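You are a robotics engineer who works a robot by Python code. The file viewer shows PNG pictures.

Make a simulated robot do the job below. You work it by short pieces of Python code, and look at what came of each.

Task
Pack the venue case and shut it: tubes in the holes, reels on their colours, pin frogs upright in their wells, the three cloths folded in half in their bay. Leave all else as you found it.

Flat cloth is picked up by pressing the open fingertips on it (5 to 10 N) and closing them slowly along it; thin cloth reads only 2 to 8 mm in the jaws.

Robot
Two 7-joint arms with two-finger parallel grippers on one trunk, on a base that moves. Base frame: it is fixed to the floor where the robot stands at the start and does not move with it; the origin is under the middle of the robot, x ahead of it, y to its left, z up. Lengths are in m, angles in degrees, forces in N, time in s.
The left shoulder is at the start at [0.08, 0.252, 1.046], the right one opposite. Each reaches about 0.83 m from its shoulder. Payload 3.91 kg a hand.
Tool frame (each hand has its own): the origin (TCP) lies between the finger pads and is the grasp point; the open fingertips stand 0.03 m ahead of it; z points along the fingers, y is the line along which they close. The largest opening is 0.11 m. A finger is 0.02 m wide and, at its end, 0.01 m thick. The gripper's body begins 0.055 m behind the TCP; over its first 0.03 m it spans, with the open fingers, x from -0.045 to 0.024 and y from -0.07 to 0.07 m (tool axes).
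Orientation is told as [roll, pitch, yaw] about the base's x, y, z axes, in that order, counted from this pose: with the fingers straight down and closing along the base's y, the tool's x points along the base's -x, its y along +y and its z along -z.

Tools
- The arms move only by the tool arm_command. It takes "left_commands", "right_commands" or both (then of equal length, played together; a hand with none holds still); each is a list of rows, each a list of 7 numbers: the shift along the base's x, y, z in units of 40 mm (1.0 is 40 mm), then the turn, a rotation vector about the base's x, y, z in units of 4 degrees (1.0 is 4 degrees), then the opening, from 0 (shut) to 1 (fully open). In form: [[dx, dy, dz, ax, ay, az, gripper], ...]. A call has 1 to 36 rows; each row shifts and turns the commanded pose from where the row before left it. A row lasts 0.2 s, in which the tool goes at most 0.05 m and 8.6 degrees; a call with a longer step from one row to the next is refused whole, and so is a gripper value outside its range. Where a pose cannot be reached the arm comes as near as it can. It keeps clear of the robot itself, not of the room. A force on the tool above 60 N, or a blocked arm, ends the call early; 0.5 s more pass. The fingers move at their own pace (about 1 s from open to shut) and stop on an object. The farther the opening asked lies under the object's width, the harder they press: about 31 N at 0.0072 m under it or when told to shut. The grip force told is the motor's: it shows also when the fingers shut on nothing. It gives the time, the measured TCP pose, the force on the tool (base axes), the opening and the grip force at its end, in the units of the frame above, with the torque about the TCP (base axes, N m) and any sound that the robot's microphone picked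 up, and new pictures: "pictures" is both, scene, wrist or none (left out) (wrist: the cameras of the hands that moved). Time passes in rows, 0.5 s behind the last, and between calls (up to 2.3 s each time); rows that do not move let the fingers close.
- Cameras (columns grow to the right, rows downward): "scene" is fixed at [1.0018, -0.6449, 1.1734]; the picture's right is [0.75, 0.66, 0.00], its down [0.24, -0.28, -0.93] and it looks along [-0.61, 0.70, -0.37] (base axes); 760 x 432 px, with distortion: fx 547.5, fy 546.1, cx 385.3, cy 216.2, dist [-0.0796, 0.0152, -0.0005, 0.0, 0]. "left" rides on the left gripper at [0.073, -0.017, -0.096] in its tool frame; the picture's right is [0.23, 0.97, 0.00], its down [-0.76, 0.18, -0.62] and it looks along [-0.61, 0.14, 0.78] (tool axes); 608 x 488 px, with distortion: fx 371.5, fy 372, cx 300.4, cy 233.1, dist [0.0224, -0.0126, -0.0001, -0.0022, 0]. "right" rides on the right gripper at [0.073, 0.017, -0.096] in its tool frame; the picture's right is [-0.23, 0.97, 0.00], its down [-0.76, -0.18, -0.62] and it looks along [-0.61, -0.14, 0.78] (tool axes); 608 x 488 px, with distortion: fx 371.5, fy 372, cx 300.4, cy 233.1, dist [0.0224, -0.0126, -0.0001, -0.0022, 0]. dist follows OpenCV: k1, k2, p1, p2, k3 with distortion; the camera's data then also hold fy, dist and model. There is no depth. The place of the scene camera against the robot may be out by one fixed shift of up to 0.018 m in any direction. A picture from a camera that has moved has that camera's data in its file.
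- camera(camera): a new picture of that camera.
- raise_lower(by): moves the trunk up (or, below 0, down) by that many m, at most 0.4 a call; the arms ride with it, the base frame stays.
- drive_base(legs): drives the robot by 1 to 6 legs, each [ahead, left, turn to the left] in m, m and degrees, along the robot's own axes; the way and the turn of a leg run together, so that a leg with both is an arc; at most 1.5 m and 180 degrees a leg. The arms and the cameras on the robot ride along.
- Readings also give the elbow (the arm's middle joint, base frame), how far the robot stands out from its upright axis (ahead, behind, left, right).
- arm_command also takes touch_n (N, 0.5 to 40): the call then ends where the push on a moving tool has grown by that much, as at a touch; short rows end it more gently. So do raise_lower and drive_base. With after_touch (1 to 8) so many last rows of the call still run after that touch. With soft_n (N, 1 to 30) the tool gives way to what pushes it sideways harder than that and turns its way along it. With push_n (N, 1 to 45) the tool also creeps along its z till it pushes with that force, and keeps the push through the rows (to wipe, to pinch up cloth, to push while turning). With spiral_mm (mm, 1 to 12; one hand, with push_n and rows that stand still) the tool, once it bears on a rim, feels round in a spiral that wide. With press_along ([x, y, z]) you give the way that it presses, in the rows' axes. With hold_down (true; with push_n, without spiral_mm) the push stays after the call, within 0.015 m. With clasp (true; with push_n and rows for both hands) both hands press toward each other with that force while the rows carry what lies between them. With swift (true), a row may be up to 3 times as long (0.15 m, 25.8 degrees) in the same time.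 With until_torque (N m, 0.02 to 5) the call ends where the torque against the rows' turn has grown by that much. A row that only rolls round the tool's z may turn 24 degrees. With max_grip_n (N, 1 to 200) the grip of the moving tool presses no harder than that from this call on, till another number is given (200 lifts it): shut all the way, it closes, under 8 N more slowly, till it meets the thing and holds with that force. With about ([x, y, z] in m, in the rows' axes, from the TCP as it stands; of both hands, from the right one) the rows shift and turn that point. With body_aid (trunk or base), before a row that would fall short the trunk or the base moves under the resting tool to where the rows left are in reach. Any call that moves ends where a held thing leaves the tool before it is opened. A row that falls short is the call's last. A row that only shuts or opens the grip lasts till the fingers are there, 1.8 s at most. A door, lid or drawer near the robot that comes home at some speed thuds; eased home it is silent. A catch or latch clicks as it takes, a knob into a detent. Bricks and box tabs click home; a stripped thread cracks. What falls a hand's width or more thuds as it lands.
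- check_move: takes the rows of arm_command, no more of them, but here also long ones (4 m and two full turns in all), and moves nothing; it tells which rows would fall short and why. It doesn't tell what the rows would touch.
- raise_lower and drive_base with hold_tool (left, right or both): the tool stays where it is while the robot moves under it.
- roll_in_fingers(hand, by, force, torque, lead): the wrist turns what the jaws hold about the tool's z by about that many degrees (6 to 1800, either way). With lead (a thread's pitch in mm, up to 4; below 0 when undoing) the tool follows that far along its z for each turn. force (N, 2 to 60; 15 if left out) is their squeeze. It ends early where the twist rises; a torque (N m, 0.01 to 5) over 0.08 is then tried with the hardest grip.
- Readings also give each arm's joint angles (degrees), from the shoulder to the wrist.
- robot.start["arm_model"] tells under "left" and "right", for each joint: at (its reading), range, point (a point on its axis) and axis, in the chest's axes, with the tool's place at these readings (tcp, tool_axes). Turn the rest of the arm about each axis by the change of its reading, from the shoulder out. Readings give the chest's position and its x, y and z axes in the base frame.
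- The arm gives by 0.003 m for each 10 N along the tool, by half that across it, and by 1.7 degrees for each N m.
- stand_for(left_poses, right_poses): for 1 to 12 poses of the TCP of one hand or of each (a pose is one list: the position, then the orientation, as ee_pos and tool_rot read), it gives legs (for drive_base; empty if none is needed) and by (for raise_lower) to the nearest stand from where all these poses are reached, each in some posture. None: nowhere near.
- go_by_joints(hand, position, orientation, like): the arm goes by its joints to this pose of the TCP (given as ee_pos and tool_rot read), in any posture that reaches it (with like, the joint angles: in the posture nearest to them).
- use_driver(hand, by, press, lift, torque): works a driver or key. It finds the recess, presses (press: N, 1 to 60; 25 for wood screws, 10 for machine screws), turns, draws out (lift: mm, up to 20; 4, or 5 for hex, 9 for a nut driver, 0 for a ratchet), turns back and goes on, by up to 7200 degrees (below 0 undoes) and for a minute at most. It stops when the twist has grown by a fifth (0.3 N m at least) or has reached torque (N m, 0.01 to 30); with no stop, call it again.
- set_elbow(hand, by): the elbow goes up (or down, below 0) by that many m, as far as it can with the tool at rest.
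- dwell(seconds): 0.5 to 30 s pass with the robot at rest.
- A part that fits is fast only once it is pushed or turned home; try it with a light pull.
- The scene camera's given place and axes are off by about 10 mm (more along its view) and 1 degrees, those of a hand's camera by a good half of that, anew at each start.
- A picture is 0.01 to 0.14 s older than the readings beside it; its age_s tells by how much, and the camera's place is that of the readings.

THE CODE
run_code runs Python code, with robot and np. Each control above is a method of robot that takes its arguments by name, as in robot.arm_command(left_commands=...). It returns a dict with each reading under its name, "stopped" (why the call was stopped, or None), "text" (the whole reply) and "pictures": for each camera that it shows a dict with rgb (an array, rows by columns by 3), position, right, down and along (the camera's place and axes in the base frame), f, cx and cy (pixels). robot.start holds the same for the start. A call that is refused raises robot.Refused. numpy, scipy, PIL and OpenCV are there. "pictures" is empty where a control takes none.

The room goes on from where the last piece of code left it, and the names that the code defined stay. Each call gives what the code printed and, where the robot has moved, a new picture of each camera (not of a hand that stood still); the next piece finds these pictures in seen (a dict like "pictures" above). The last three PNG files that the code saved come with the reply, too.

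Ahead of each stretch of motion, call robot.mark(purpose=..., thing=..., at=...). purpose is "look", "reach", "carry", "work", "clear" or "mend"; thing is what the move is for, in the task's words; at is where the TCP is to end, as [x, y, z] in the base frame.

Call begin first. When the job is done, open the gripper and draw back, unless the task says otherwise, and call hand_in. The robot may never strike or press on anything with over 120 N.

Request:
begin()

```text
The code runs in /workdir/runs/start0.
time_s: 0.0
left_ee_pos: [0.5192, 0.1083, 1.0317]
left_tool_rot: [0.4, 0.4, -0.1]
left_wrist_force: [0.0, 0.0, 0.0]
left_ft_torque: [0.0, 0.0, 0.0]
left_grip_width: 0.11
left_finger_force: 0.0
left_joint angles: [147.8, 25.7, -94.0, 89.7, 112.4, -97.3, 64.5]
left_elbow: [0.365, 0.3688, 1.174]
right_ee_pos: [0.3781, -0.208, 0.9576]
right_tool_rot: [0.0, 0.3, -0.2]
right_wrist_force: [0.0, 0.0, 0.0]
right_ft_torque: [0.0, 0.0, 0.0]
right_grip_width: 0.11
right_finger_force: 0.0
right_joint angles: [135.3, 53.3, -82.4, 131.3, -72.7, 98.1, -100.0]
right_elbow: [0.2969, -0.501, 1.0961]
trunk travel left (down, up): [-0.307, 0.207]
robot x, y, heading: [0.0006, -0.0018, -0.1]
stands out: [0.57, 0.31, 0.44, 0.57]
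chest position: [0.0628, -0.0, 1.0564]
chest axes: [[0.8366, 0.0, -0.5479], [0.0, 1.0, 0.0], [0.5479, 0.0, 0.8366]]
at 0 s; pictures: scene, right, left
```

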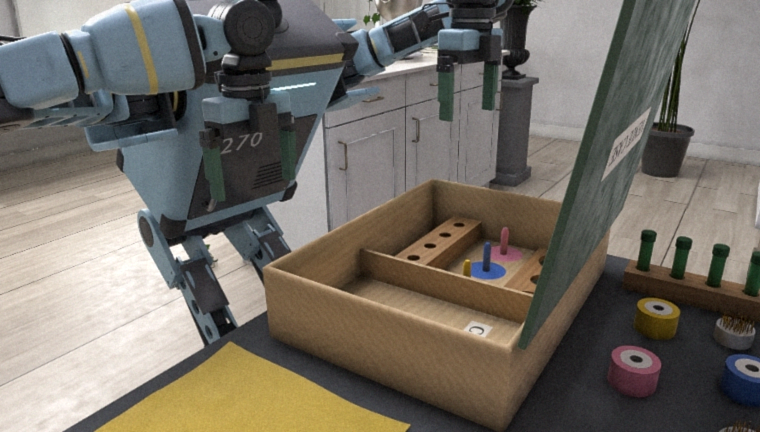

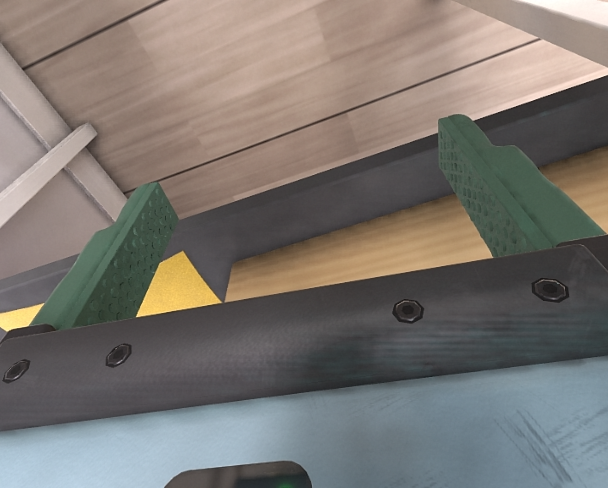

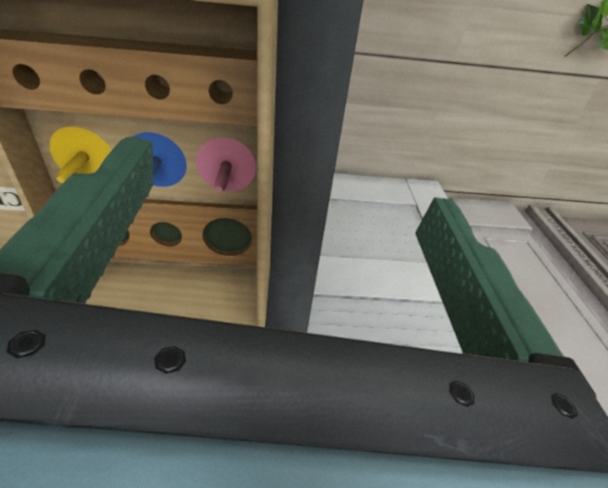

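```python
import numpy as np, cv2, json
from PIL import Image
s=robot.start
print(s.keys())
for k,v in s.items():
    if k not in('pictures','text'): print(k,v)
for k,p in s['pictures'].items():
    print(k,{a:(b if a!='rgb' else b.shape) for a,b in p.items()})
im=Image.fromarray(s['pictures']['scene']['rgb']).resize((1900,1080),Image.LANCZOS); im.save('scene0.png')
import os; print(os.getcwd(), os.listdir('.'))
```

```text
dict_keys(['stopped', 'text', 'time_s', 'left_ee_pos', 'left_tool_rot', 'left_wrist_force', 'left_ft_torque', 'left_grip_width', 'left_finger_force', 'left_joint angles', 'left_elbow', 'right_ee_pos', 'right_tool_rot', 'right_wrist_force', 'right_ft_torque', 'right_grip_width', 'right_finger_force', 'right_joint angles', 'right_elbow', 'trunk travel left (down, up)', 'robot x, y, heading', 'stands out', 'chest position', 'chest axes', 'pictures', 'arm_model'])
stopped None
time_s 0.0
left_ee_pos [0.5192, 0.1083, 1.0317]
left_tool_rot [0.4, 0.4, -0.1]
left_wrist_force [0.0, 0.0, 0.0]
left_ft_torque [0.0, 0.0, 0.0]
left_grip_width 0.11
left_finger_force 0.0
left_joint angles [147.8, 25.7, -94.0, 89.7, 112.4, -97.3, 64.5]
left_elbow [0.365, 0.3688, 1.174]
right_ee_pos [0.3781, -0.208, 0.9576]
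right_tool_rot [0.0, 0.3, -0.2]
right_wrist_force [0.0, 0.0, 0.0]
right_ft_torque [0.0, 0.0, 0.0]
right_grip_width 0.11
right_finger_force 0.0
right_joint angles [135.3, 53.3, -82.4, 131.3, -72.7, 98.1, -100.0]
right_elbow [0.2969, -0.501, 1.0961]
trunk travel left (down, up) [-0.307, 0.207]
robot x, y, heading [0.0006, -0.0018, -0.1]
stands out [0.57, 0.31, 0.44, 0.57]
chest position [0.0628, -0.0, 1.0564]
chest axes [[0.8366, 0.0, -0.5479], [0.0, 1.0, 0.0], [0.5479, 0.0, 0.8366]]
arm_model {'left': {'at': [147.81, 25.7, -93.99, 89.66, 112.39, -97.34, 64.45], 'range': [[-66.0, 170.0], [-23.0, 147.0], [-147.0, 147.0], [2.0, 144.0], [-164.0, 164.0], [-115.0, 115.0], [-172.0, 172.0]], 'point': [[0.02, 0.182, 0.0], [0.02, 0.252, 0.0], [0.0679, 0.2953, 0.0761], [0.1884, 0.3694, 0.2636], [0.2315, 0.2944, 0.3193], [0.2926, 0.1072, 0.3889], [0.3223, 0.1076, 0.3427]], 'axis': [[0.0, -1.0, 0.0], [-0.8463, 0.0, 0.5327], [-0.48, -0.4337, -0.7625], [0.8281, 0.0628, -0.557], [-0.2923, 0.8963, -0.3336], [-0.7577, -0.4298, -0.4911], [-0.5414, -0.0062, 0.8408]], 'slides': [False, False, False, False, False, False, False], 'tcp': [0.3954, 0.1084, 0.2292], 'tool_axes': [[-0.8408, 0.0015, -0.5414], [-0.002, 1.0, 0.006], [0.5414, 0.0062, -0.8408]]}, 'right': {'at': [135.34, 53.26, -82.42, 131.31, -72.72, 98.09, -100.0], 'range': [[-66.0, 170.0], [-23.0, 147.0], [-147.0, 147.0], [2.0, 144.0], [-164.0, 164.0], [-115.0, 115.0], [-172.0, 172.0]], 'point': [[0.02, -0.182, 0.0], [0.02, -0.252, 0.0], [0.062, -0.332, 0.0425], [0.1739, -0.5009, 0.1613], [0.1996, -0.4115, 0.2049], [0.2145, -0.2079, 0.2494], [0.2444, -0.2079, 0.2033]], 'axis': [[0.0, -1.0, 0.0], [0.7113, 0.0, -0.7029], [0.4204, -0.8014, 0.4254], [-0.7794, -0.0789, 0.6216], [0.0715, 0.9744, 0.2133], [-0.8258, 0.1777, -0.5352], [0.5437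, -0.0007, -0.8393]], 'slides': [False, False, False, False, False, False, False], 'tcp': [0.3178, -0.208, 0.09], 'tool_axes': [[-0.8393, 0.004, -0.5437], [0.0037, 1.0, 0.0016], [0.5437, -0.0007, -0.8393]]}}
scene {'position': array([ 1.0018, -0.6449,  1.1734]), 'right': array([0.7511, 0.6602, 0.    ]), 'down': array([ 0.2431, -0.2766, -0.9297]), 'along': array([-0.6138,  0.6983, -0.3683]), 'f': 547.5, 'cx': 385.3, 'cy': 216.2, 'fy': 546.1, 'dist': array([-0.0796,  0.0152, -0.0005,  0.    ,  0.    ]), 'model': 'radial', 'age_s': 0.09, 'rgb': (432, 760, 3)}
right {'position': array([ 0.3056, -0.1908,  1.0544]), 'right': array([ 0.2306,  0.973 , -0.0013]), 'down': array([ 0.7636, -0.1802,  0.62  ]), 'along': array([ 0.603 , -0.144 , -0.7846]), 'f': 371.5, 'cx': 300.4, 'cy': 233.1, 'fy': 372.0, 'dist': array([ 0.0224, -0.0126, -0.0001, -0.0022,  0.    ]), 'model': 'radial', 'age_s': 0.032, 'rgb': (488, 608, 3)}
left {'position': array([0.4465, 0.0916, 1.1268]), 'right': array([-0.2261,  0.9741,  0.008 ]), 'down': array([0.7664, 0.1727, 0.6188]), 'along': array([ 0.6014,  0.1461, -0.7855]), 'f': 371.5, 'cx': 300.4, 'cy': 233.1, 'fy': 372.0, 'dist': array([ 0.0224, -0.0126, -0.0001, -0.0022,  0.    ]), 'model': 'radial', 'age_s': 0.03, 'rgb': (488, 608, 3)}
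/workdir/runs/start0 ['now.json', '.link', '.new', '.mark', '.shown', 'scene0.png', 'printed.txt', 'pics']
at 0 s; pictures: scene0.png
```

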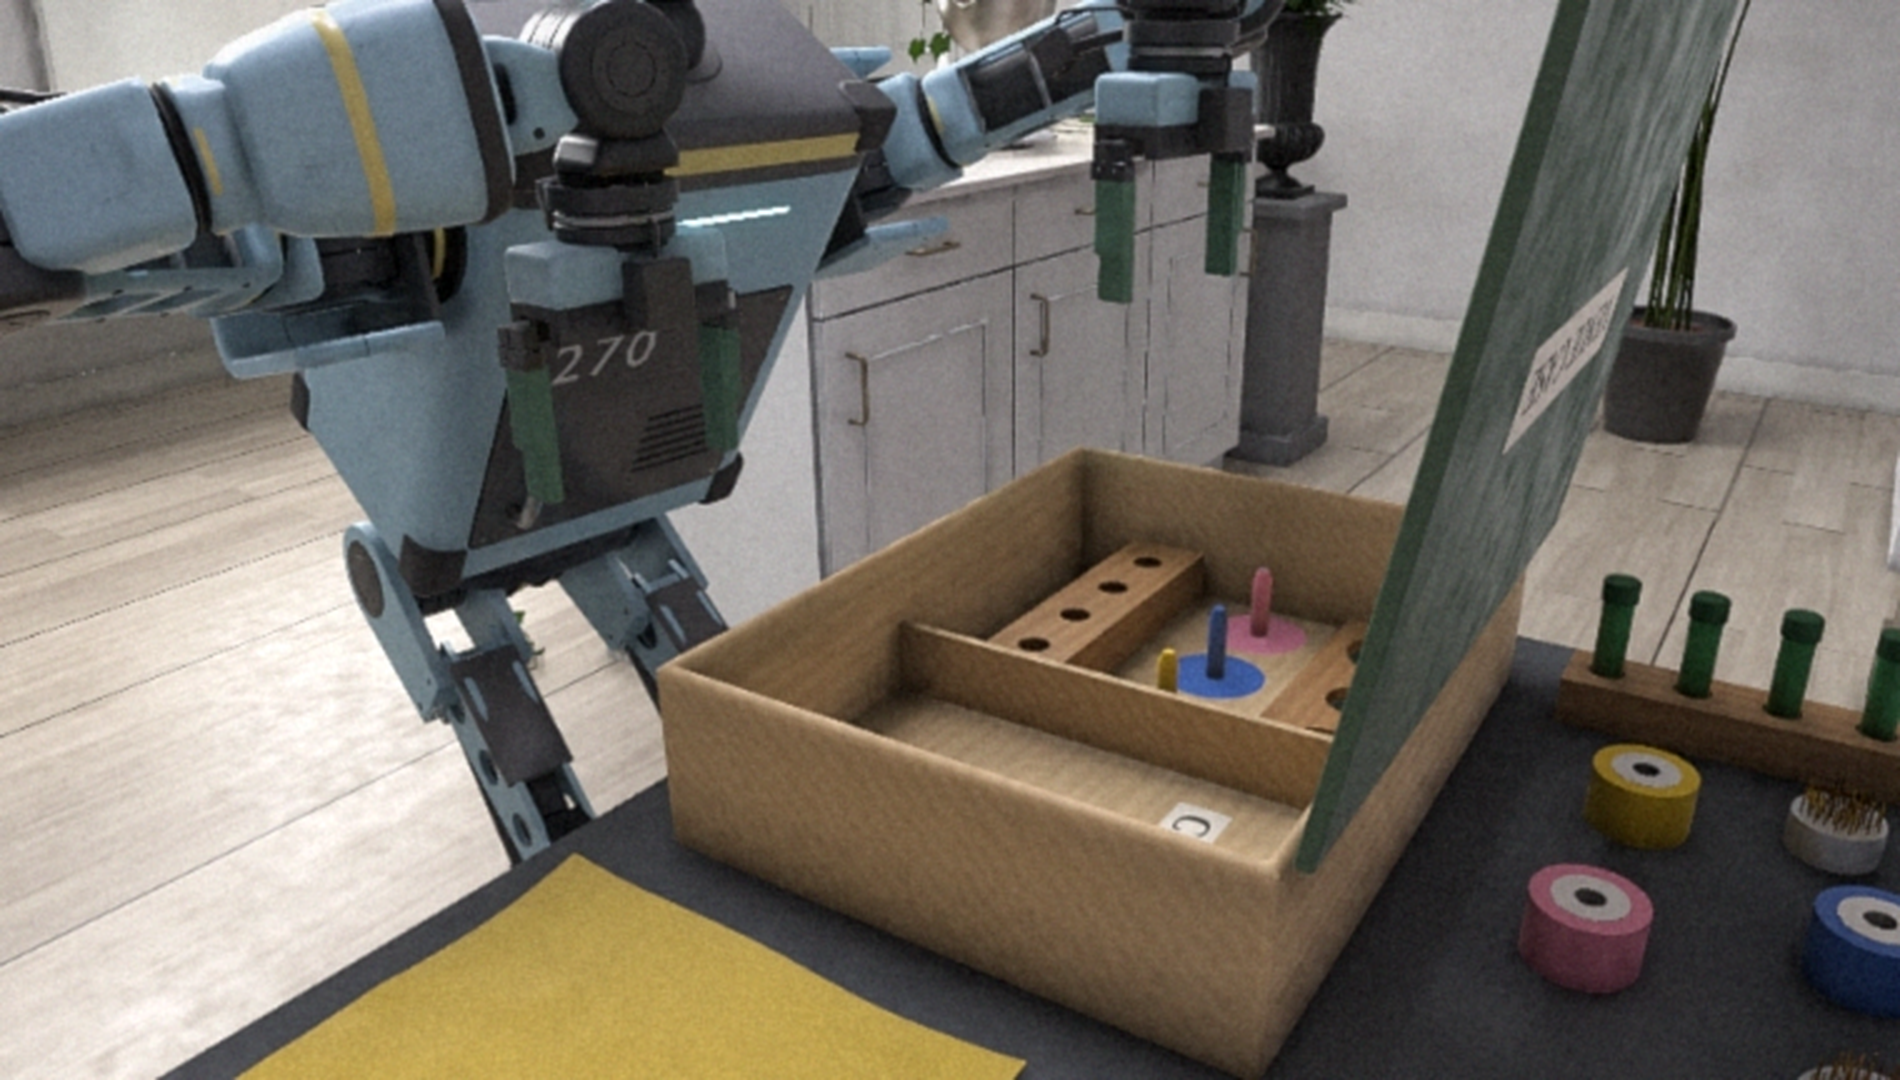

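```python
from scipy.spatial.transform import Rotation as Rot
def K_(c): return np.array([[c['f'],0,c['cx']],[0,c['fy'],c['cy']],[0,0,1.]])
def Rc(c): return np.array([c['right'],c['down'],c['along']]).T
def ray(c,uv):
    p=cv2.undistortPoints(np.array([[uv]],float),K_(c),np.array(c['dist'],float))[0,0]
    d=Rc(c)@np.array([p[0],p[1],1.]); return np.array(c['position']),d/np.linalg.norm(d)
def onz(c,uv,z):
    o,d=ray(c,uv); return o+d*(z-o[2])/d[2]
def proj(c,P):
    P=np.atleast_2d(np.array(P,float)); Q=(P-np.array(c['position']))@Rc(c)
    uv,_=cv2.projectPoints(Q,np.zeros(3),np.zeros(3),K_(c),np.array(c['dist'],float)); return uv[:,0]
def tri(*obs):
    A=np.zeros((3,3));b=np.zeros(3);rs=[]
    for c,uv in obs:
        o,d=ray(c,uv);M=np.eye(3)-np.outer(d,d);A+=M;b+=M@o;rs.append((o,M))
    P=np.linalg.solve(A,b); return P,[round(float(np.linalg.norm(M@(P-o))),4) for o,M in rs]
def crop(c,box,sc,name,grid=0):
    im=Image.fromarray(c['rgb'] if isinstance(c,dict) else c).crop(box); im=im.resize((int(im.width*sc),int(im.height*sc)),Image.BICUBIC)
    if grid:
        from PIL import ImageDraw
        d=ImageDraw.Draw(im)
        for x in range((box[0]//grid+1)*grid,box[2],grid):
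            d.line([((x-box[0]+.5)*sc,0),((x-box[0]+.5)*sc,8)],fill='red'); d.text(((x-box[0]+.5)*sc+2,8),str(x),fill='red')
        for y in range((box[1]//grid+1)*grid,box[3],grid):
            d.line([(0,(y-box[1]+.5)*sc),(8,(y-box[1]+.5)*sc)],fill='red'); d.text((10,(y-box[1]+.5)*sc-4),str(y),fill='red')
    im.save(name)
np.set_printoptions(precision=4,suppress=True,linewidth=150)
S0=s['pictures']['scene'];L0=s['pictures']['left'];R0=s['pictures']['right']
print('pink base',tri((S0,(504,253)),(L0,(226,164))))
print('hole1',tri((S0,(459,224.5)),(L0,(220,92))))
print('hole2',tri((S0,(445,234.5)),(L0,(157,87))))
print('hole3',tri((S0,(430,245.5)),(L0,(92,82))))
print('hole4',tri((S0,(413,257.5)),(L0,(26,76))))
print('cloth corner',tri((S0,(230,341.5)),(R0,(182,251))))
crop(L0,(0,0,400,330),3,'l0.png',20)
crop(R0,(0,100,608,350),2.5,'r0.png',20)
```

```text
pink base (array([0.6284, 0.0629, 0.8024]), [0.0004, 0.0004])
hole1 (array([0.5493, 0.0538, 0.8328]), [0.0013, 0.0013])
hole2 (array([0.5561, 0.0064, 0.8324]), [0.002, 0.002])
hole3 (array([ 0.5633, -0.0413,  0.832 ]), [0.0024, 0.0024])
hole4 (array([ 0.5698, -0.089 ,  0.8314]), [0.0031, 0.0031])
cloth corner (array([ 0.5005, -0.3531,  0.7931]), [0.0028, 0.0028])
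at 0 s; pictures: l0.png, r0.png
```

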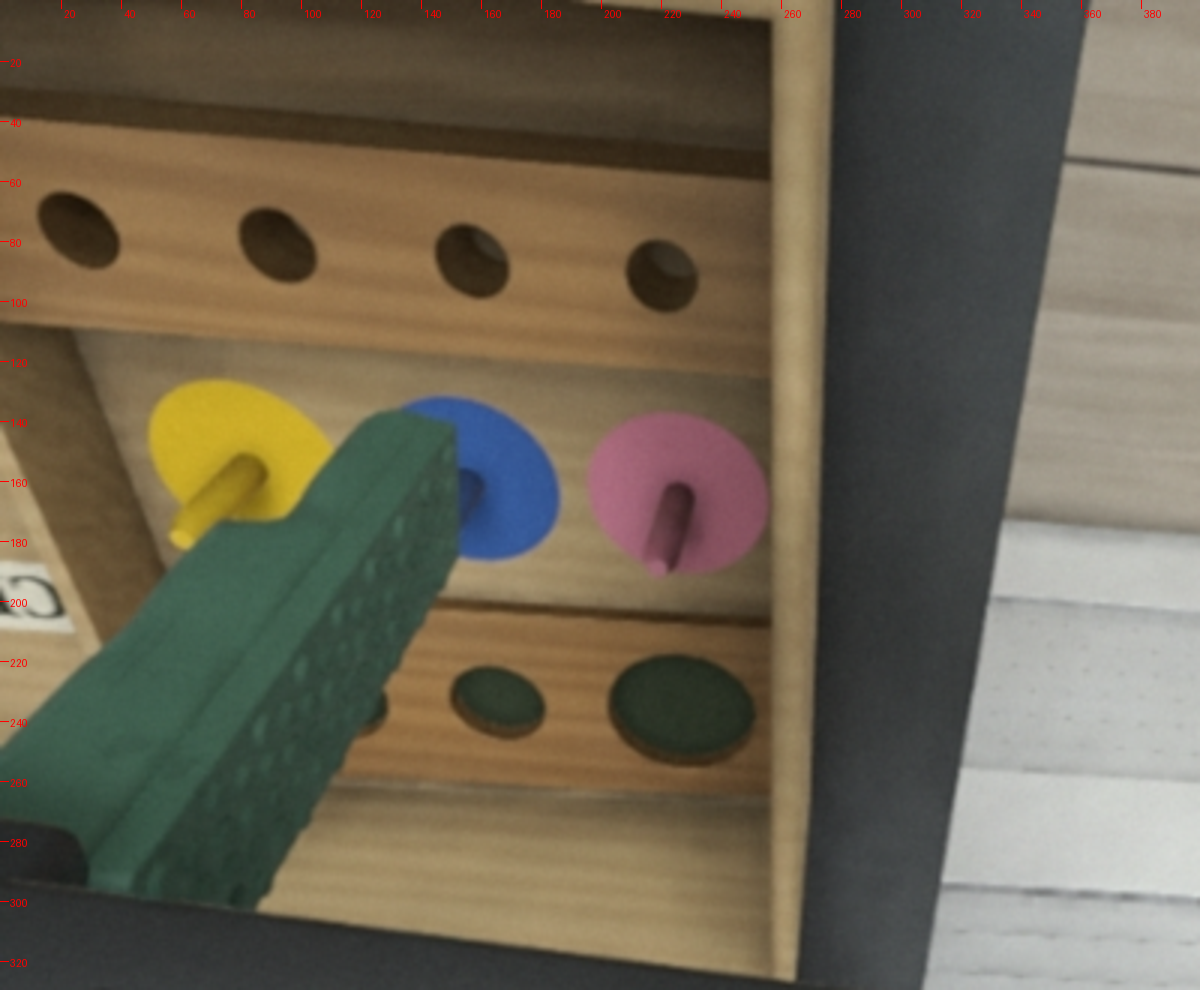

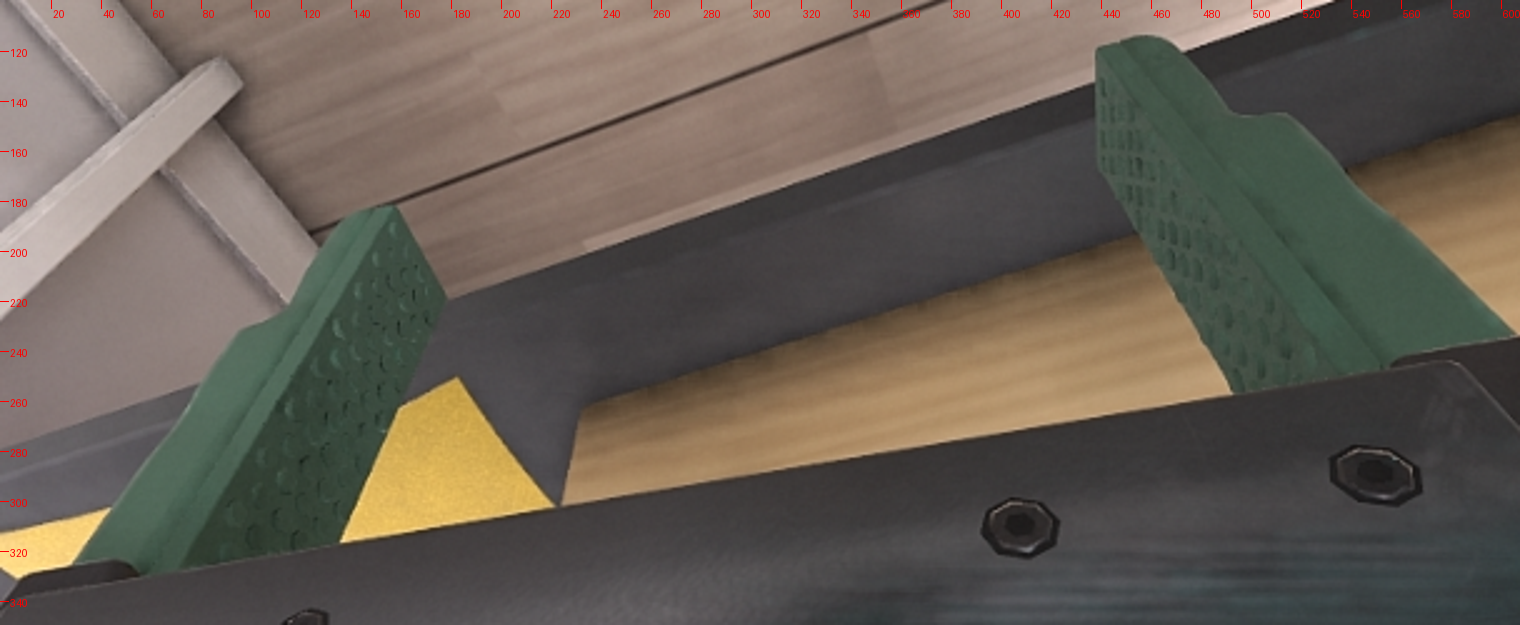

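```python
zt=0.790
def sc(x,y): return (x/2.5-0.3,y/2.5-0.3)
for n,uv in dict(case_bl=(676,840),case_br=(1262,1082),case_far_r=(1505,680),cloth_c=(575,854),cloth_c2=(1025,1061),cloth_e=(240,1078),table_e1=(160,1078),table_e2=(665,780),tabfar=(1520,637),tabfar2=(1575,650),
   rack_l=(1557,718),yreel=(1640,830),preel=(1583,965),breel=(1870,985),frog=(1835,850)).items():
    print(n,onz(S0,sc(*uv),zt))
for z in (0.88,0.89,0.90):
  print(z,[onz(S0,sc(*uv),z) for uv in [(660,668),(1278,878),(1082,448)]])
print(tri((S0,sc(1082,448)),(L0,(277,-5))))
crop(S0,(500,180,760,432),4,'s1.png',20)
crop(S0,(230,160,560,432),4,'s2.png',20)
```

```text
case_bl [ 0.5207 -0.3123  0.79  ]
case_br [ 0.8214 -0.2666  0.79  ]
case_far_r [0.764  0.1268 0.79  ]
cloth_c [ 0.4938 -0.3529  0.79  ]
cloth_c2 [ 0.7452 -0.317   0.79  ]
cloth_e [ 0.5264 -0.5299  0.79  ]
table_e1 [ 0.5035 -0.552   0.79  ]
table_e2 [ 0.4713 -0.2813  0.79  ]
tabfar [0.7484 0.1938 0.79  ]
tabfar2 [0.783 0.198 0.79 ]
rack_l [0.8057 0.0993 0.79  ]
yreel [0.8797 0.0093 0.79  ]
preel [ 0.893 -0.116  0.79 ]
breel [ 0.995  -0.0505  0.79  ]
frog [0.9619 0.0539 0.79  ]
0.88 [array([ 0.5126, -0.3063,  0.88  ]), array([ 0.8162, -0.2622,  0.88  ]), array([0.4573, 0.1004, 0.88  ])]
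0.89 [array([ 0.5293, -0.3178,  0.89  ]), array([ 0.8226, -0.2753,  0.89  ]), array([0.4758, 0.075 , 0.89  ])]
0.9 [array([ 0.5459, -0.3294,  0.9   ]), array([ 0.8289, -0.2883,  0.9   ]), array([0.4944, 0.0496, 0.9   ])]
(array([0.4709, 0.0855, 0.8866]), [0.0022, 0.0022])
at 0 s; pictures: s1.png, s2.png
```

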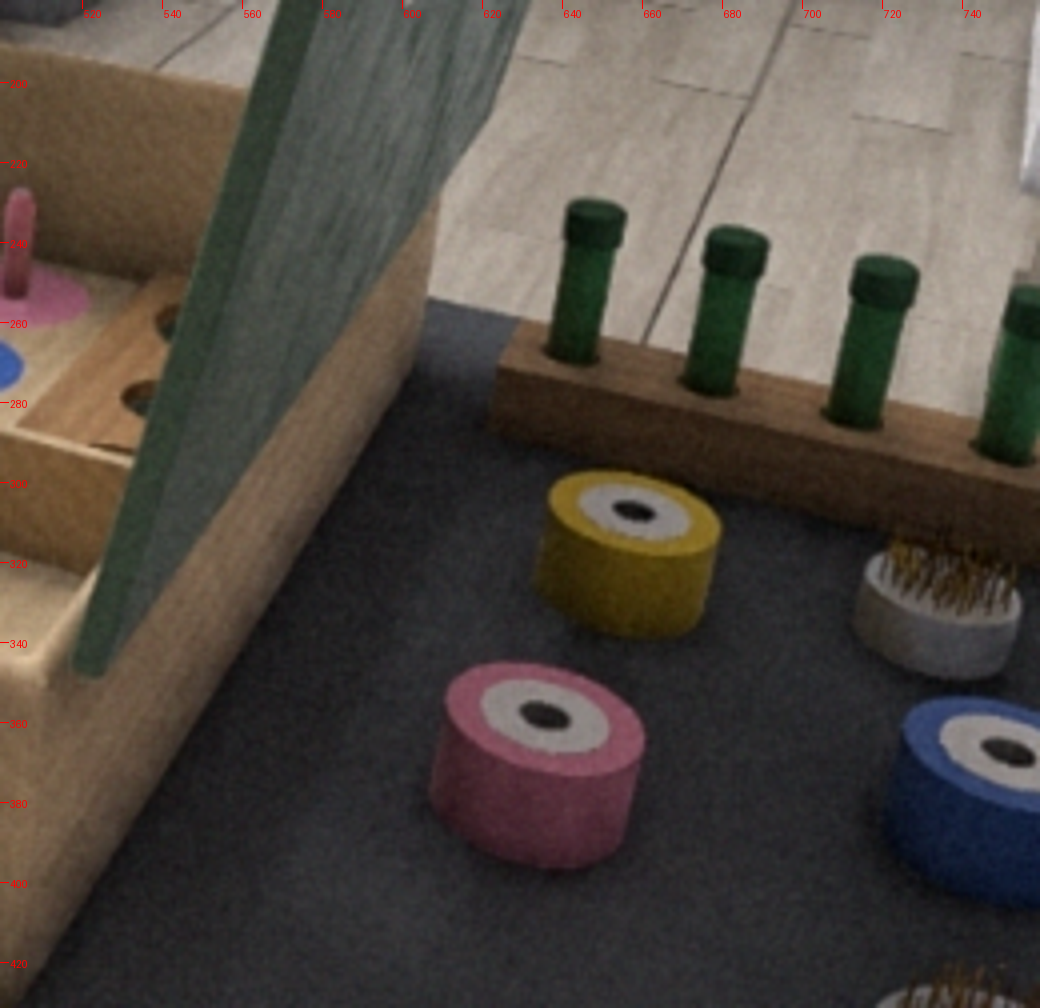

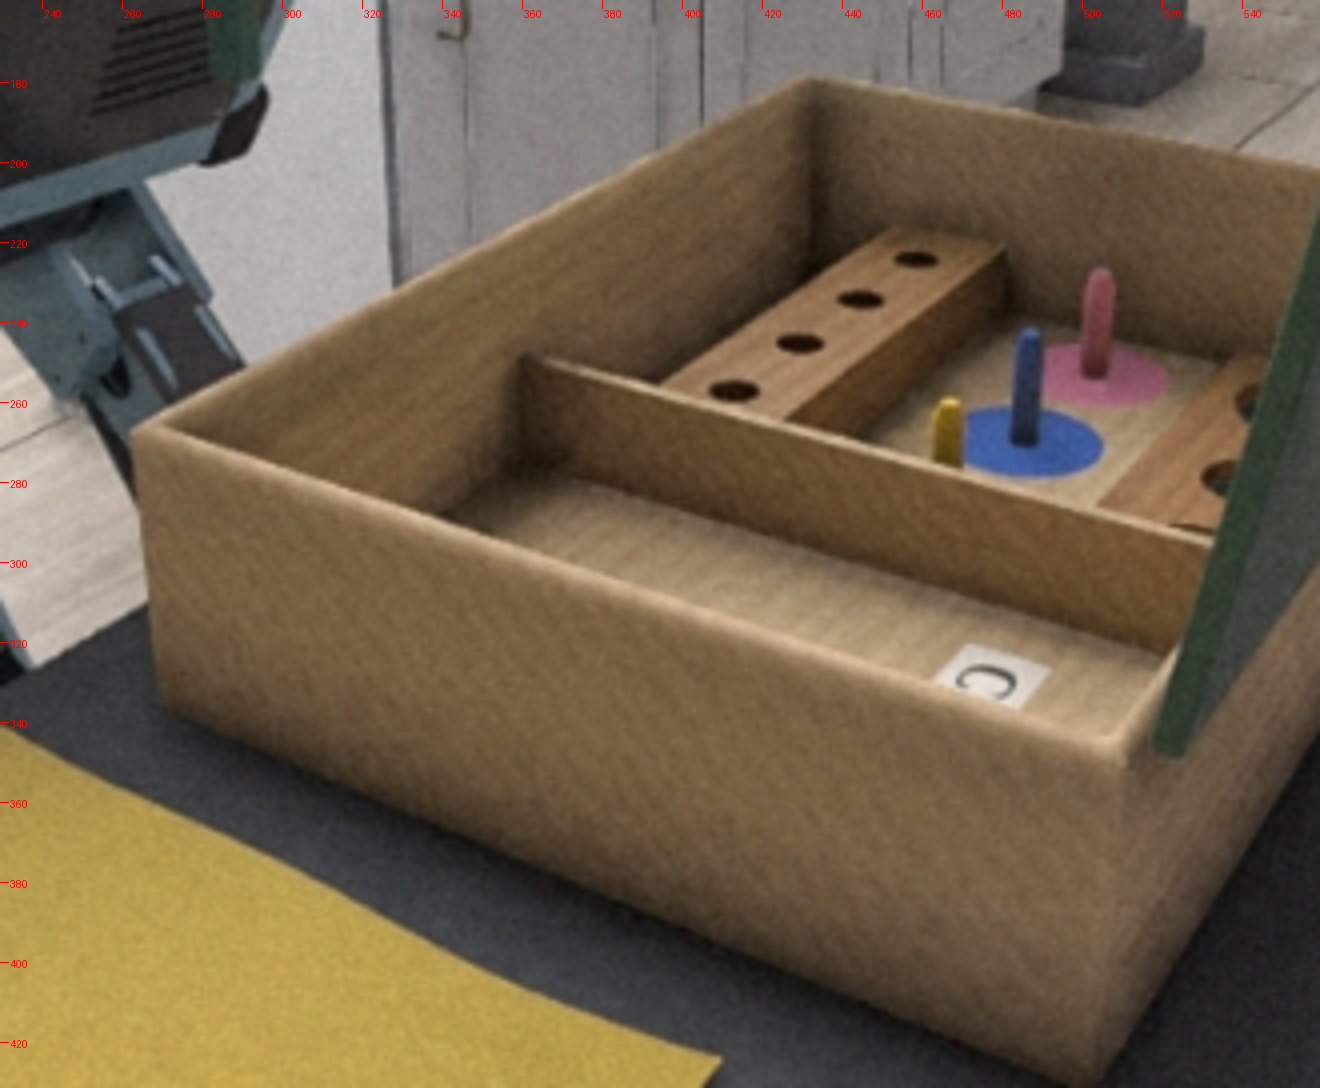

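```python
def onplane(c,uv,p0,n):
    o,d=ray(c,uv); n=np.array(n,float); return o+d*((np.array(p0)-o)@n)/(d@n)
C0=np.array([0.5207,-0.3123,0.79]); a=np.radians(8.5); U=np.array([np.cos(a),np.sin(a),0]); V=np.array([-np.sin(a),np.cos(a),0]); Z=np.array([0,0,1.])
def cf(P): return np.array([(P-C0)@U,(P-C0)@V,P[2]])
for uv in [(1315,872),(1455,430),(1592,0),(1295,865),(1560,0)]:
    print('lid near edge',cf(onplane(S0,sc(*uv),C0,V)))
for uv in [(1560,515),(1735,20),(1650,260)]:
    print('lid far edge',cf(onplane(S0,sc(*uv),C0+0.40*V,V)))
for n,uv in dict(cab_r=(1235,455),cab_r2=(1220,470),ped=(1290,465),plant=(1660,440),white=(1890,568),wall=(1800,410),wall2=(1350,345),wall3=(0,440),wall4=(230,385)).items():
    print(n,onz(S0,sc(*uv),0))
for uv in [(335,174),(410,178),(440,182),(447,197),(530,204),(600,212),(330,200),(318,255),(450,262),(314,295),(600,30)]:
    print(uv,onz(L0,uv,0))
for uv in [(361,0),(310,325)]:
    print('table left edge',cf(onz(L0,uv,0.79)))
for uv in [(0,45),(90,140),(150,215),(0,200),(455,0),(608,65),(608,0)]:
    print('R',uv,onz(R0,uv,0))
crop(L0,(300,0,608,400),3,'l0.png',20)
crop(R0,(0,0,608,350),2.5,'r0.png',20)
```

```text
lid near edge [0.3144 0.     0.8916]
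lid near edge [ 0.3407 -0.      1.0571]
lid near edge [ 0.3619 -0.      1.1771]
lid near edge [0.3071 0.     0.8918]
lid near edge [ 0.3539 -0.      1.177 ]
lid far edge [0.3205 0.4    0.9005]
lid far edge [0.3664 0.4    1.173 ]
lid far edge [0.345  0.4    1.0507]
cab_r [-0.8186  2.5674  0.    ]
cab_r2 [-0.7808  2.4262  0.    ]
ped [-0.6598  2.5907  0.    ]
plant [0.0483 3.5365 0.    ]
white [0.7536 2.8554 0.    ]
wall [0.3011 4.2003 0.    ]
wall2 [-1.1854  4.0054  0.    ]
wall3 [-3.6735  0.2876  0.    ]
wall4 [-3.7675  1.0198  0.    ]
(335, 174) [1.0317 0.3589 0.    ]
(410, 178) [0.9892 0.617  0.    ]
(440, 182) [0.981  0.7258 0.    ]
(447, 197) [1.0325 0.7785 0.    ]
(530, 204) [0.9936 1.0883 0.    ]
(600, 212) [0.9679 1.3637 0.    ]
(330, 200) [1.1376 0.3712 0.    ]
(318, 255) [1.4034 0.3963 0.    ]
(450, 262) [1.321  0.9379 0.    ]
(314, 295) [1.6366 0.4393 0.    ]
(600, 30) [0.4507 0.9356 0.    ]
table left edge [0.0196 0.4629 0.79  ]
table left edge [0.4163 0.4614 0.79  ]
R (0, 45) [ 0.3428 -0.9902  0.    ]
R (90, 140) [ 0.6255 -0.9157  0.    ]
R (150, 215) [ 0.9186 -0.8732  0.    ]
R (0, 200) [ 0.7487 -1.3279  0.    ]
R (455, 0) [0.5068 0.1437 0.    ]
R (608, 65) [0.7519 0.5418 0.    ]
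R (608, 0) [0.5916 0.5032 0.    ]
at 0 s; pictures: l0.png, r0.png
```

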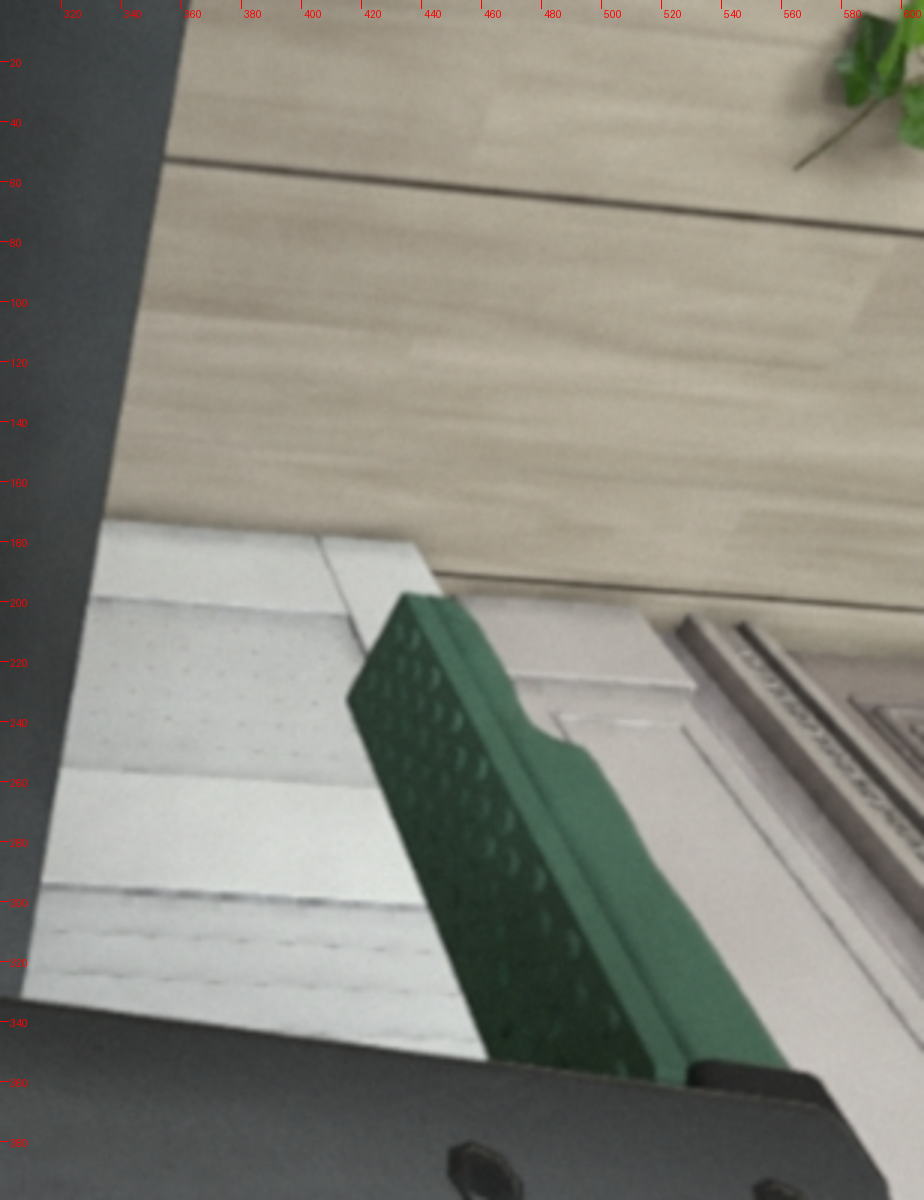

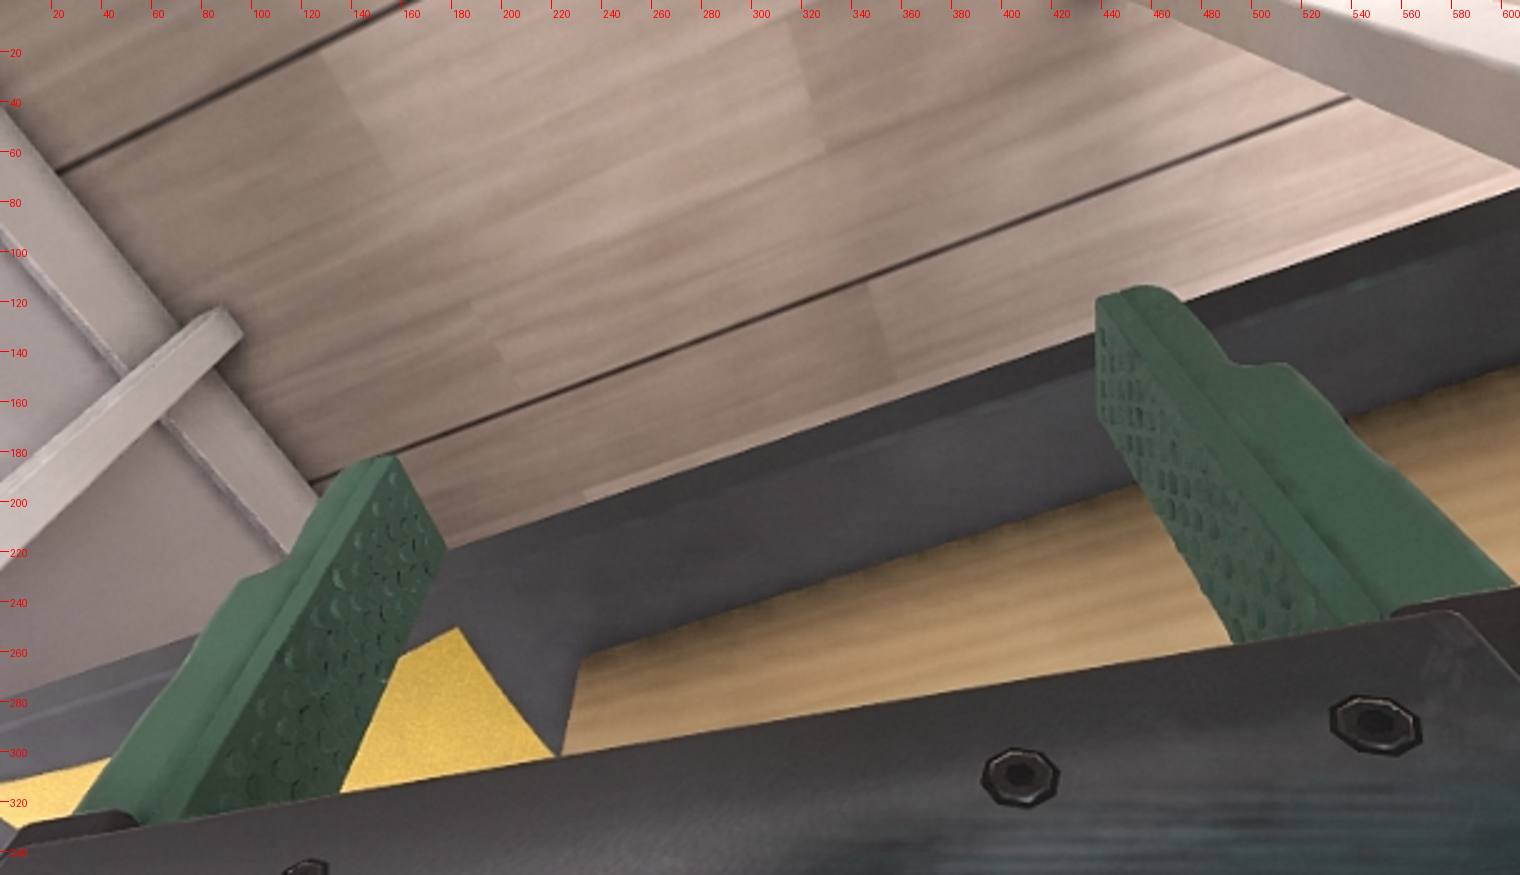

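```python
def W(u,v,z): return C0*np.array([1,1,0])+u*U+v*V+z*Z
for n,uv,z in [('y',(658,307),0.82),('p',(636.5,358),0.82),('b',(751.5,367.5),0.82),('f1',(735,326),0.808),('f2',(739,436),0.808),('t1',(648.5,232),0.87),('t2',(684,238.5),0.87),('t3',(721,246),0.87),('t4',(759,253),0.87),
     ('h1',(643,267),0.815),('h2',(677,275),0.815),('h3',(713,283),0.815),('h4',(751,291.5),0.815)]:
    print(n,cf(onz(S0,uv,z)))
print('ivy',[cf(onz(L0,uv,0)) for uv in [(565,55),(580,15),(607,45)]])
print('wall',[cf(onz(L0,uv,0)) for uv in [(335,174),(438,181),(447,197),(512,201),(530,204),(600,212)]])
r=robot.check_move(left_commands=[[0,5,0,0,0,0,1],[5,0,0,0,0,0,1],[5,0,-3,0,0,0,1]]); print(r)
r=robot.stand_for(left_poses=[list(W(0.5,0.05,0.83))+[0,0,-81],list(W(0.08,0.21,0.87))+[0,0,-81]]); print(r)
r=robot.stand_for(left_poses=[list(W(0.5,0.41,0.87))+[0,0,-21],list(W(0.08,0.21,0.87))+[0,0,-21]]); print(r)
```

```text
y [0.3985 0.2743 0.82  ]
p [0.3942 0.1475 0.82  ]
b [0.5042 0.1933 0.82  ]
f1 [0.4878 0.2989 0.808 ]
f2 [0.4981 0.0888 0.808 ]
t1 [0.3604 0.3953 0.87  ]
t2 [0.4074 0.3978 0.87  ]
t3 [0.4544 0.3977 0.87  ]
t4 [0.5005 0.4002 0.87  ]
h1 [0.3623 0.3943 0.815 ]
h2 [0.4089 0.3936 0.815 ]
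h3 [0.4558 0.3943 0.815 ]
h4 [0.5033 0.395  0.815 ]
ivy [array([0.1828, 1.1817, 0.    ]), array([0.0857, 1.1709, 0.    ]), array([0.149 , 1.2853, 0.    ])]
wall [array([0.6046, 0.5882, 0.    ]), array([0.6053, 0.9505, 0.    ]), array([0.6674, 1.0032, 0.    ]), array([0.6669, 1.2441, 0.    ]), array([0.6747, 1.3153, 0.    ]), array([0.69  , 1.5915, 0.    ])]
{'stopped': None, 'text': 'left hand would fall short: row 2, 3 (row 2: the arm is stretched; short by 0.025 m and 0.0 degrees; no clear posture reaches the last pose from here; it does with the base 0.3 m ahead and 0.0 to the left; with body_aid the robot looks for a place from which the rows are in reach)', 'left hand would fall short': 'row 2, 3 (row 2: the arm is stretched; short by 0.025 m and 0.0 degrees; no clear posture reaches the last pose from here; it does with the base 0.3 m ahead and 0.0 to the left; with body_aid the robot looks for a place from which the rows are in reach)', 'pictures': {}}
{'stopped': None, 'text': 'legs: [[0.375, -0.6, 0.0], [0.0, 0.0, -15.0]]\nby: 0.0', 'legs': [[0.375, -0.6, 0.0], [0.0, 0.0, -15.0]], 'by': 0.0, 'pictures': {}}
{'stopped': None, 'text': 'legs: [[0.225, -0.15, 0.0], [0.0, 0.0, -15.0]]\nby: 0.0', 'legs': [[0.225, -0.15, 0.0], [0.0, 0.0, -15.0]], 'by': 0.0, 'pictures': {}}
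at 0 s; pictures: scene
```

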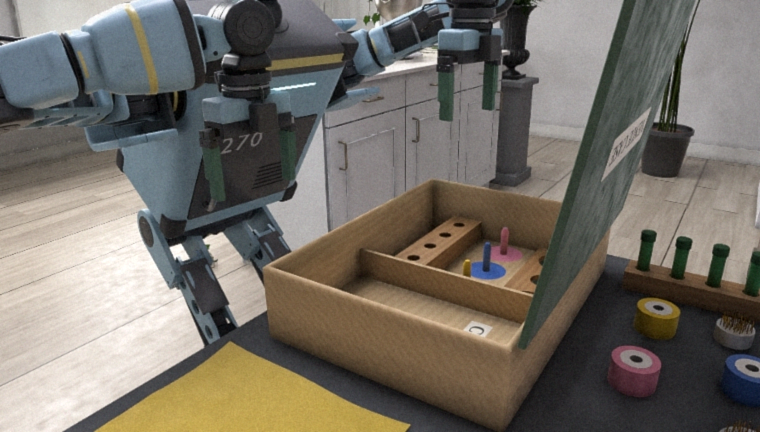

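```python
AM=s['arm_model']
def rotm(ax,ang):
    ax=np.array(ax,float);ax/=np.linalg.norm(ax);K=np.array([[0,-ax[2],ax[1]],[ax[2],0,-ax[0]],[-ax[1],ax[0],0]]);return np.eye(3)+np.sin(ang)*K+(1-np.cos(ang))*K@K
def fk(h,q):
    m=AM[h];R=np.eye(3);t=np.zeros(3);pts=[];axs=[];Rs=[]
    for i in range(7):
        p=np.array(m['point'][i]);a=np.array(m['axis'][i])
        pts.append(R@p+t);axs.append(R@a)
        Ri=rotm(a,np.radians(q[i]-m['at'][i]));ti=p-Ri@p
        t=R@ti+t;R=R@Ri;Rs.append(R)
    return np.array(pts),np.array(axs),R@np.array(m['tcp'])+t,R@np.array(m['tool_axes']).T
def chest(r): return np.array(r['chest position']),np.array(r['chest axes']).T
cp,cR=chest(s)
for h in('left','right'):
    pts,axs,tcp,Rt=fk(h,s[h+'_joint angles']); print(h,(cR@pts.T).T+cp,cR@tcp+cp,'\n',cR@Rt)
    print(fk(h,[0]*7))
im=np.array(Image.fromarray(S0['rgb']).resize((1900,1080),Image.BICUBIC))
for h in('left','right'):
    pts,axs,tcp,Rt=fk(h,s[h+'_joint angles']);P=np.vstack([(cR@pts.T).T+cp,cR@tcp+cp])
    uv=(proj(S0,P)+0.3)*2.5
    for i,p in enumerate(uv):
        d=(P[i]-S0['position'])@S0['along']
        cv2.circle(im,tuple(p.astype(int)),5,(255,0,0),-1);cv2.circle(im,tuple(p.astype(int)),int(0.05/d*547*2.5),(255,255,0),1)
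        if i: cv2.line(im,tuple(uv[i-1].astype(int)),tuple(p.astype(int)),(255,0,0),2)
Image.fromarray(im[:700,:1400]).save('ov.png')
```

```text
left [[0.0795 0.182  1.0454]
 [0.0795 0.252  1.0454]
 [0.1613 0.2953 1.0828]
 [0.3649 0.3694 1.1736]
 [0.4314 0.2944 1.1966]
 [0.5206 0.1071 1.2212]
 [0.5201 0.1075 1.1663]] [0.519  0.1082 1.0313] 
 [[-1.      0.0013 -0.0079]
 [ 0.0012  1.      0.0059]
 [ 0.0079  0.0058 -1.    ]]
(array([[ 0.02  ,  0.182 ,  0.    ],
       [ 0.02  ,  0.252 ,  0.    ],
       [ 0.02  ,  0.252 , -0.0998],
       [ 0.05  ,  0.252 , -0.3328],
       [ 0.0199,  0.2521, -0.4312],
       [ 0.0198,  0.2521, -0.64  ],
       [ 0.0198,  0.2521, -0.6949]]), array([[ 0.    , -1.    ,  0.    ],
       [ 1.    ,  0.    ,  0.    ],
       [ 0.    , -0.0001,  1.    ],
       [-0.0001, -1.    , -0.0001],
       [ 0.    , -0.0001,  1.    ],
       [-0.0001, -1.    , -0.0001],
       [ 0.0001, -0.    ,  1.    ]]), array([ 0.0198,  0.2521, -0.8299]), array([[-1.    ,  0.    , -0.0001],
       [-0.    ,  1.    ,  0.    ],
       [ 0.    , -0.0001, -1.    ]]))
right [[ 0.0795 -0.182   1.0454]
 [ 0.0795 -0.252   1.0454]
 [ 0.1379 -0.332   1.0579]
 [ 0.2965 -0.5011  1.0959]
 [ 0.342  -0.4117  1.1183]
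 [ 0.379  -0.2081  1.1474]
 [ 0.3787 -0.2081  1.0925]] [ 0.3779 -0.2082  0.9575] 
 [[-1.      0.0047 -0.0058]
 [ 0.0048  1.     -0.0004]
 [ 0.0058 -0.0004 -1.    ]]
(array([[ 0.02  , -0.182 ,  0.    ],
       [ 0.02  , -0.252 ,  0.    ],
       [ 0.02  , -0.252 , -0.0999],
       [ 0.05  , -0.252 , -0.3328],
       [ 0.02  , -0.252 , -0.431 ],
       [ 0.02  , -0.2521, -0.64  ],
       [ 0.0199, -0.2521, -0.6949]]), array([[ 0.    , -1.    ,  0.    ],
       [-1.    ,  0.    , -0.    ],
       [-0.    , -0.0001, -1.    ],
       [ 0.    , -1.    ,  0.0001],
       [-0.0001, -0.0001, -1.    ],
       [ 0.0001, -1.    ,  0.0001],
       [ 0.    , -0.0002, -1.    ]]), array([ 0.0199, -0.2521, -0.8299]), array([[-1.    , -0.0003,  0.    ],
       [-0.0003,  1.    , -0.0002],
       [-0.    , -0.0002, -1.    ]]))
at 0 s; pictures: ov.png
```

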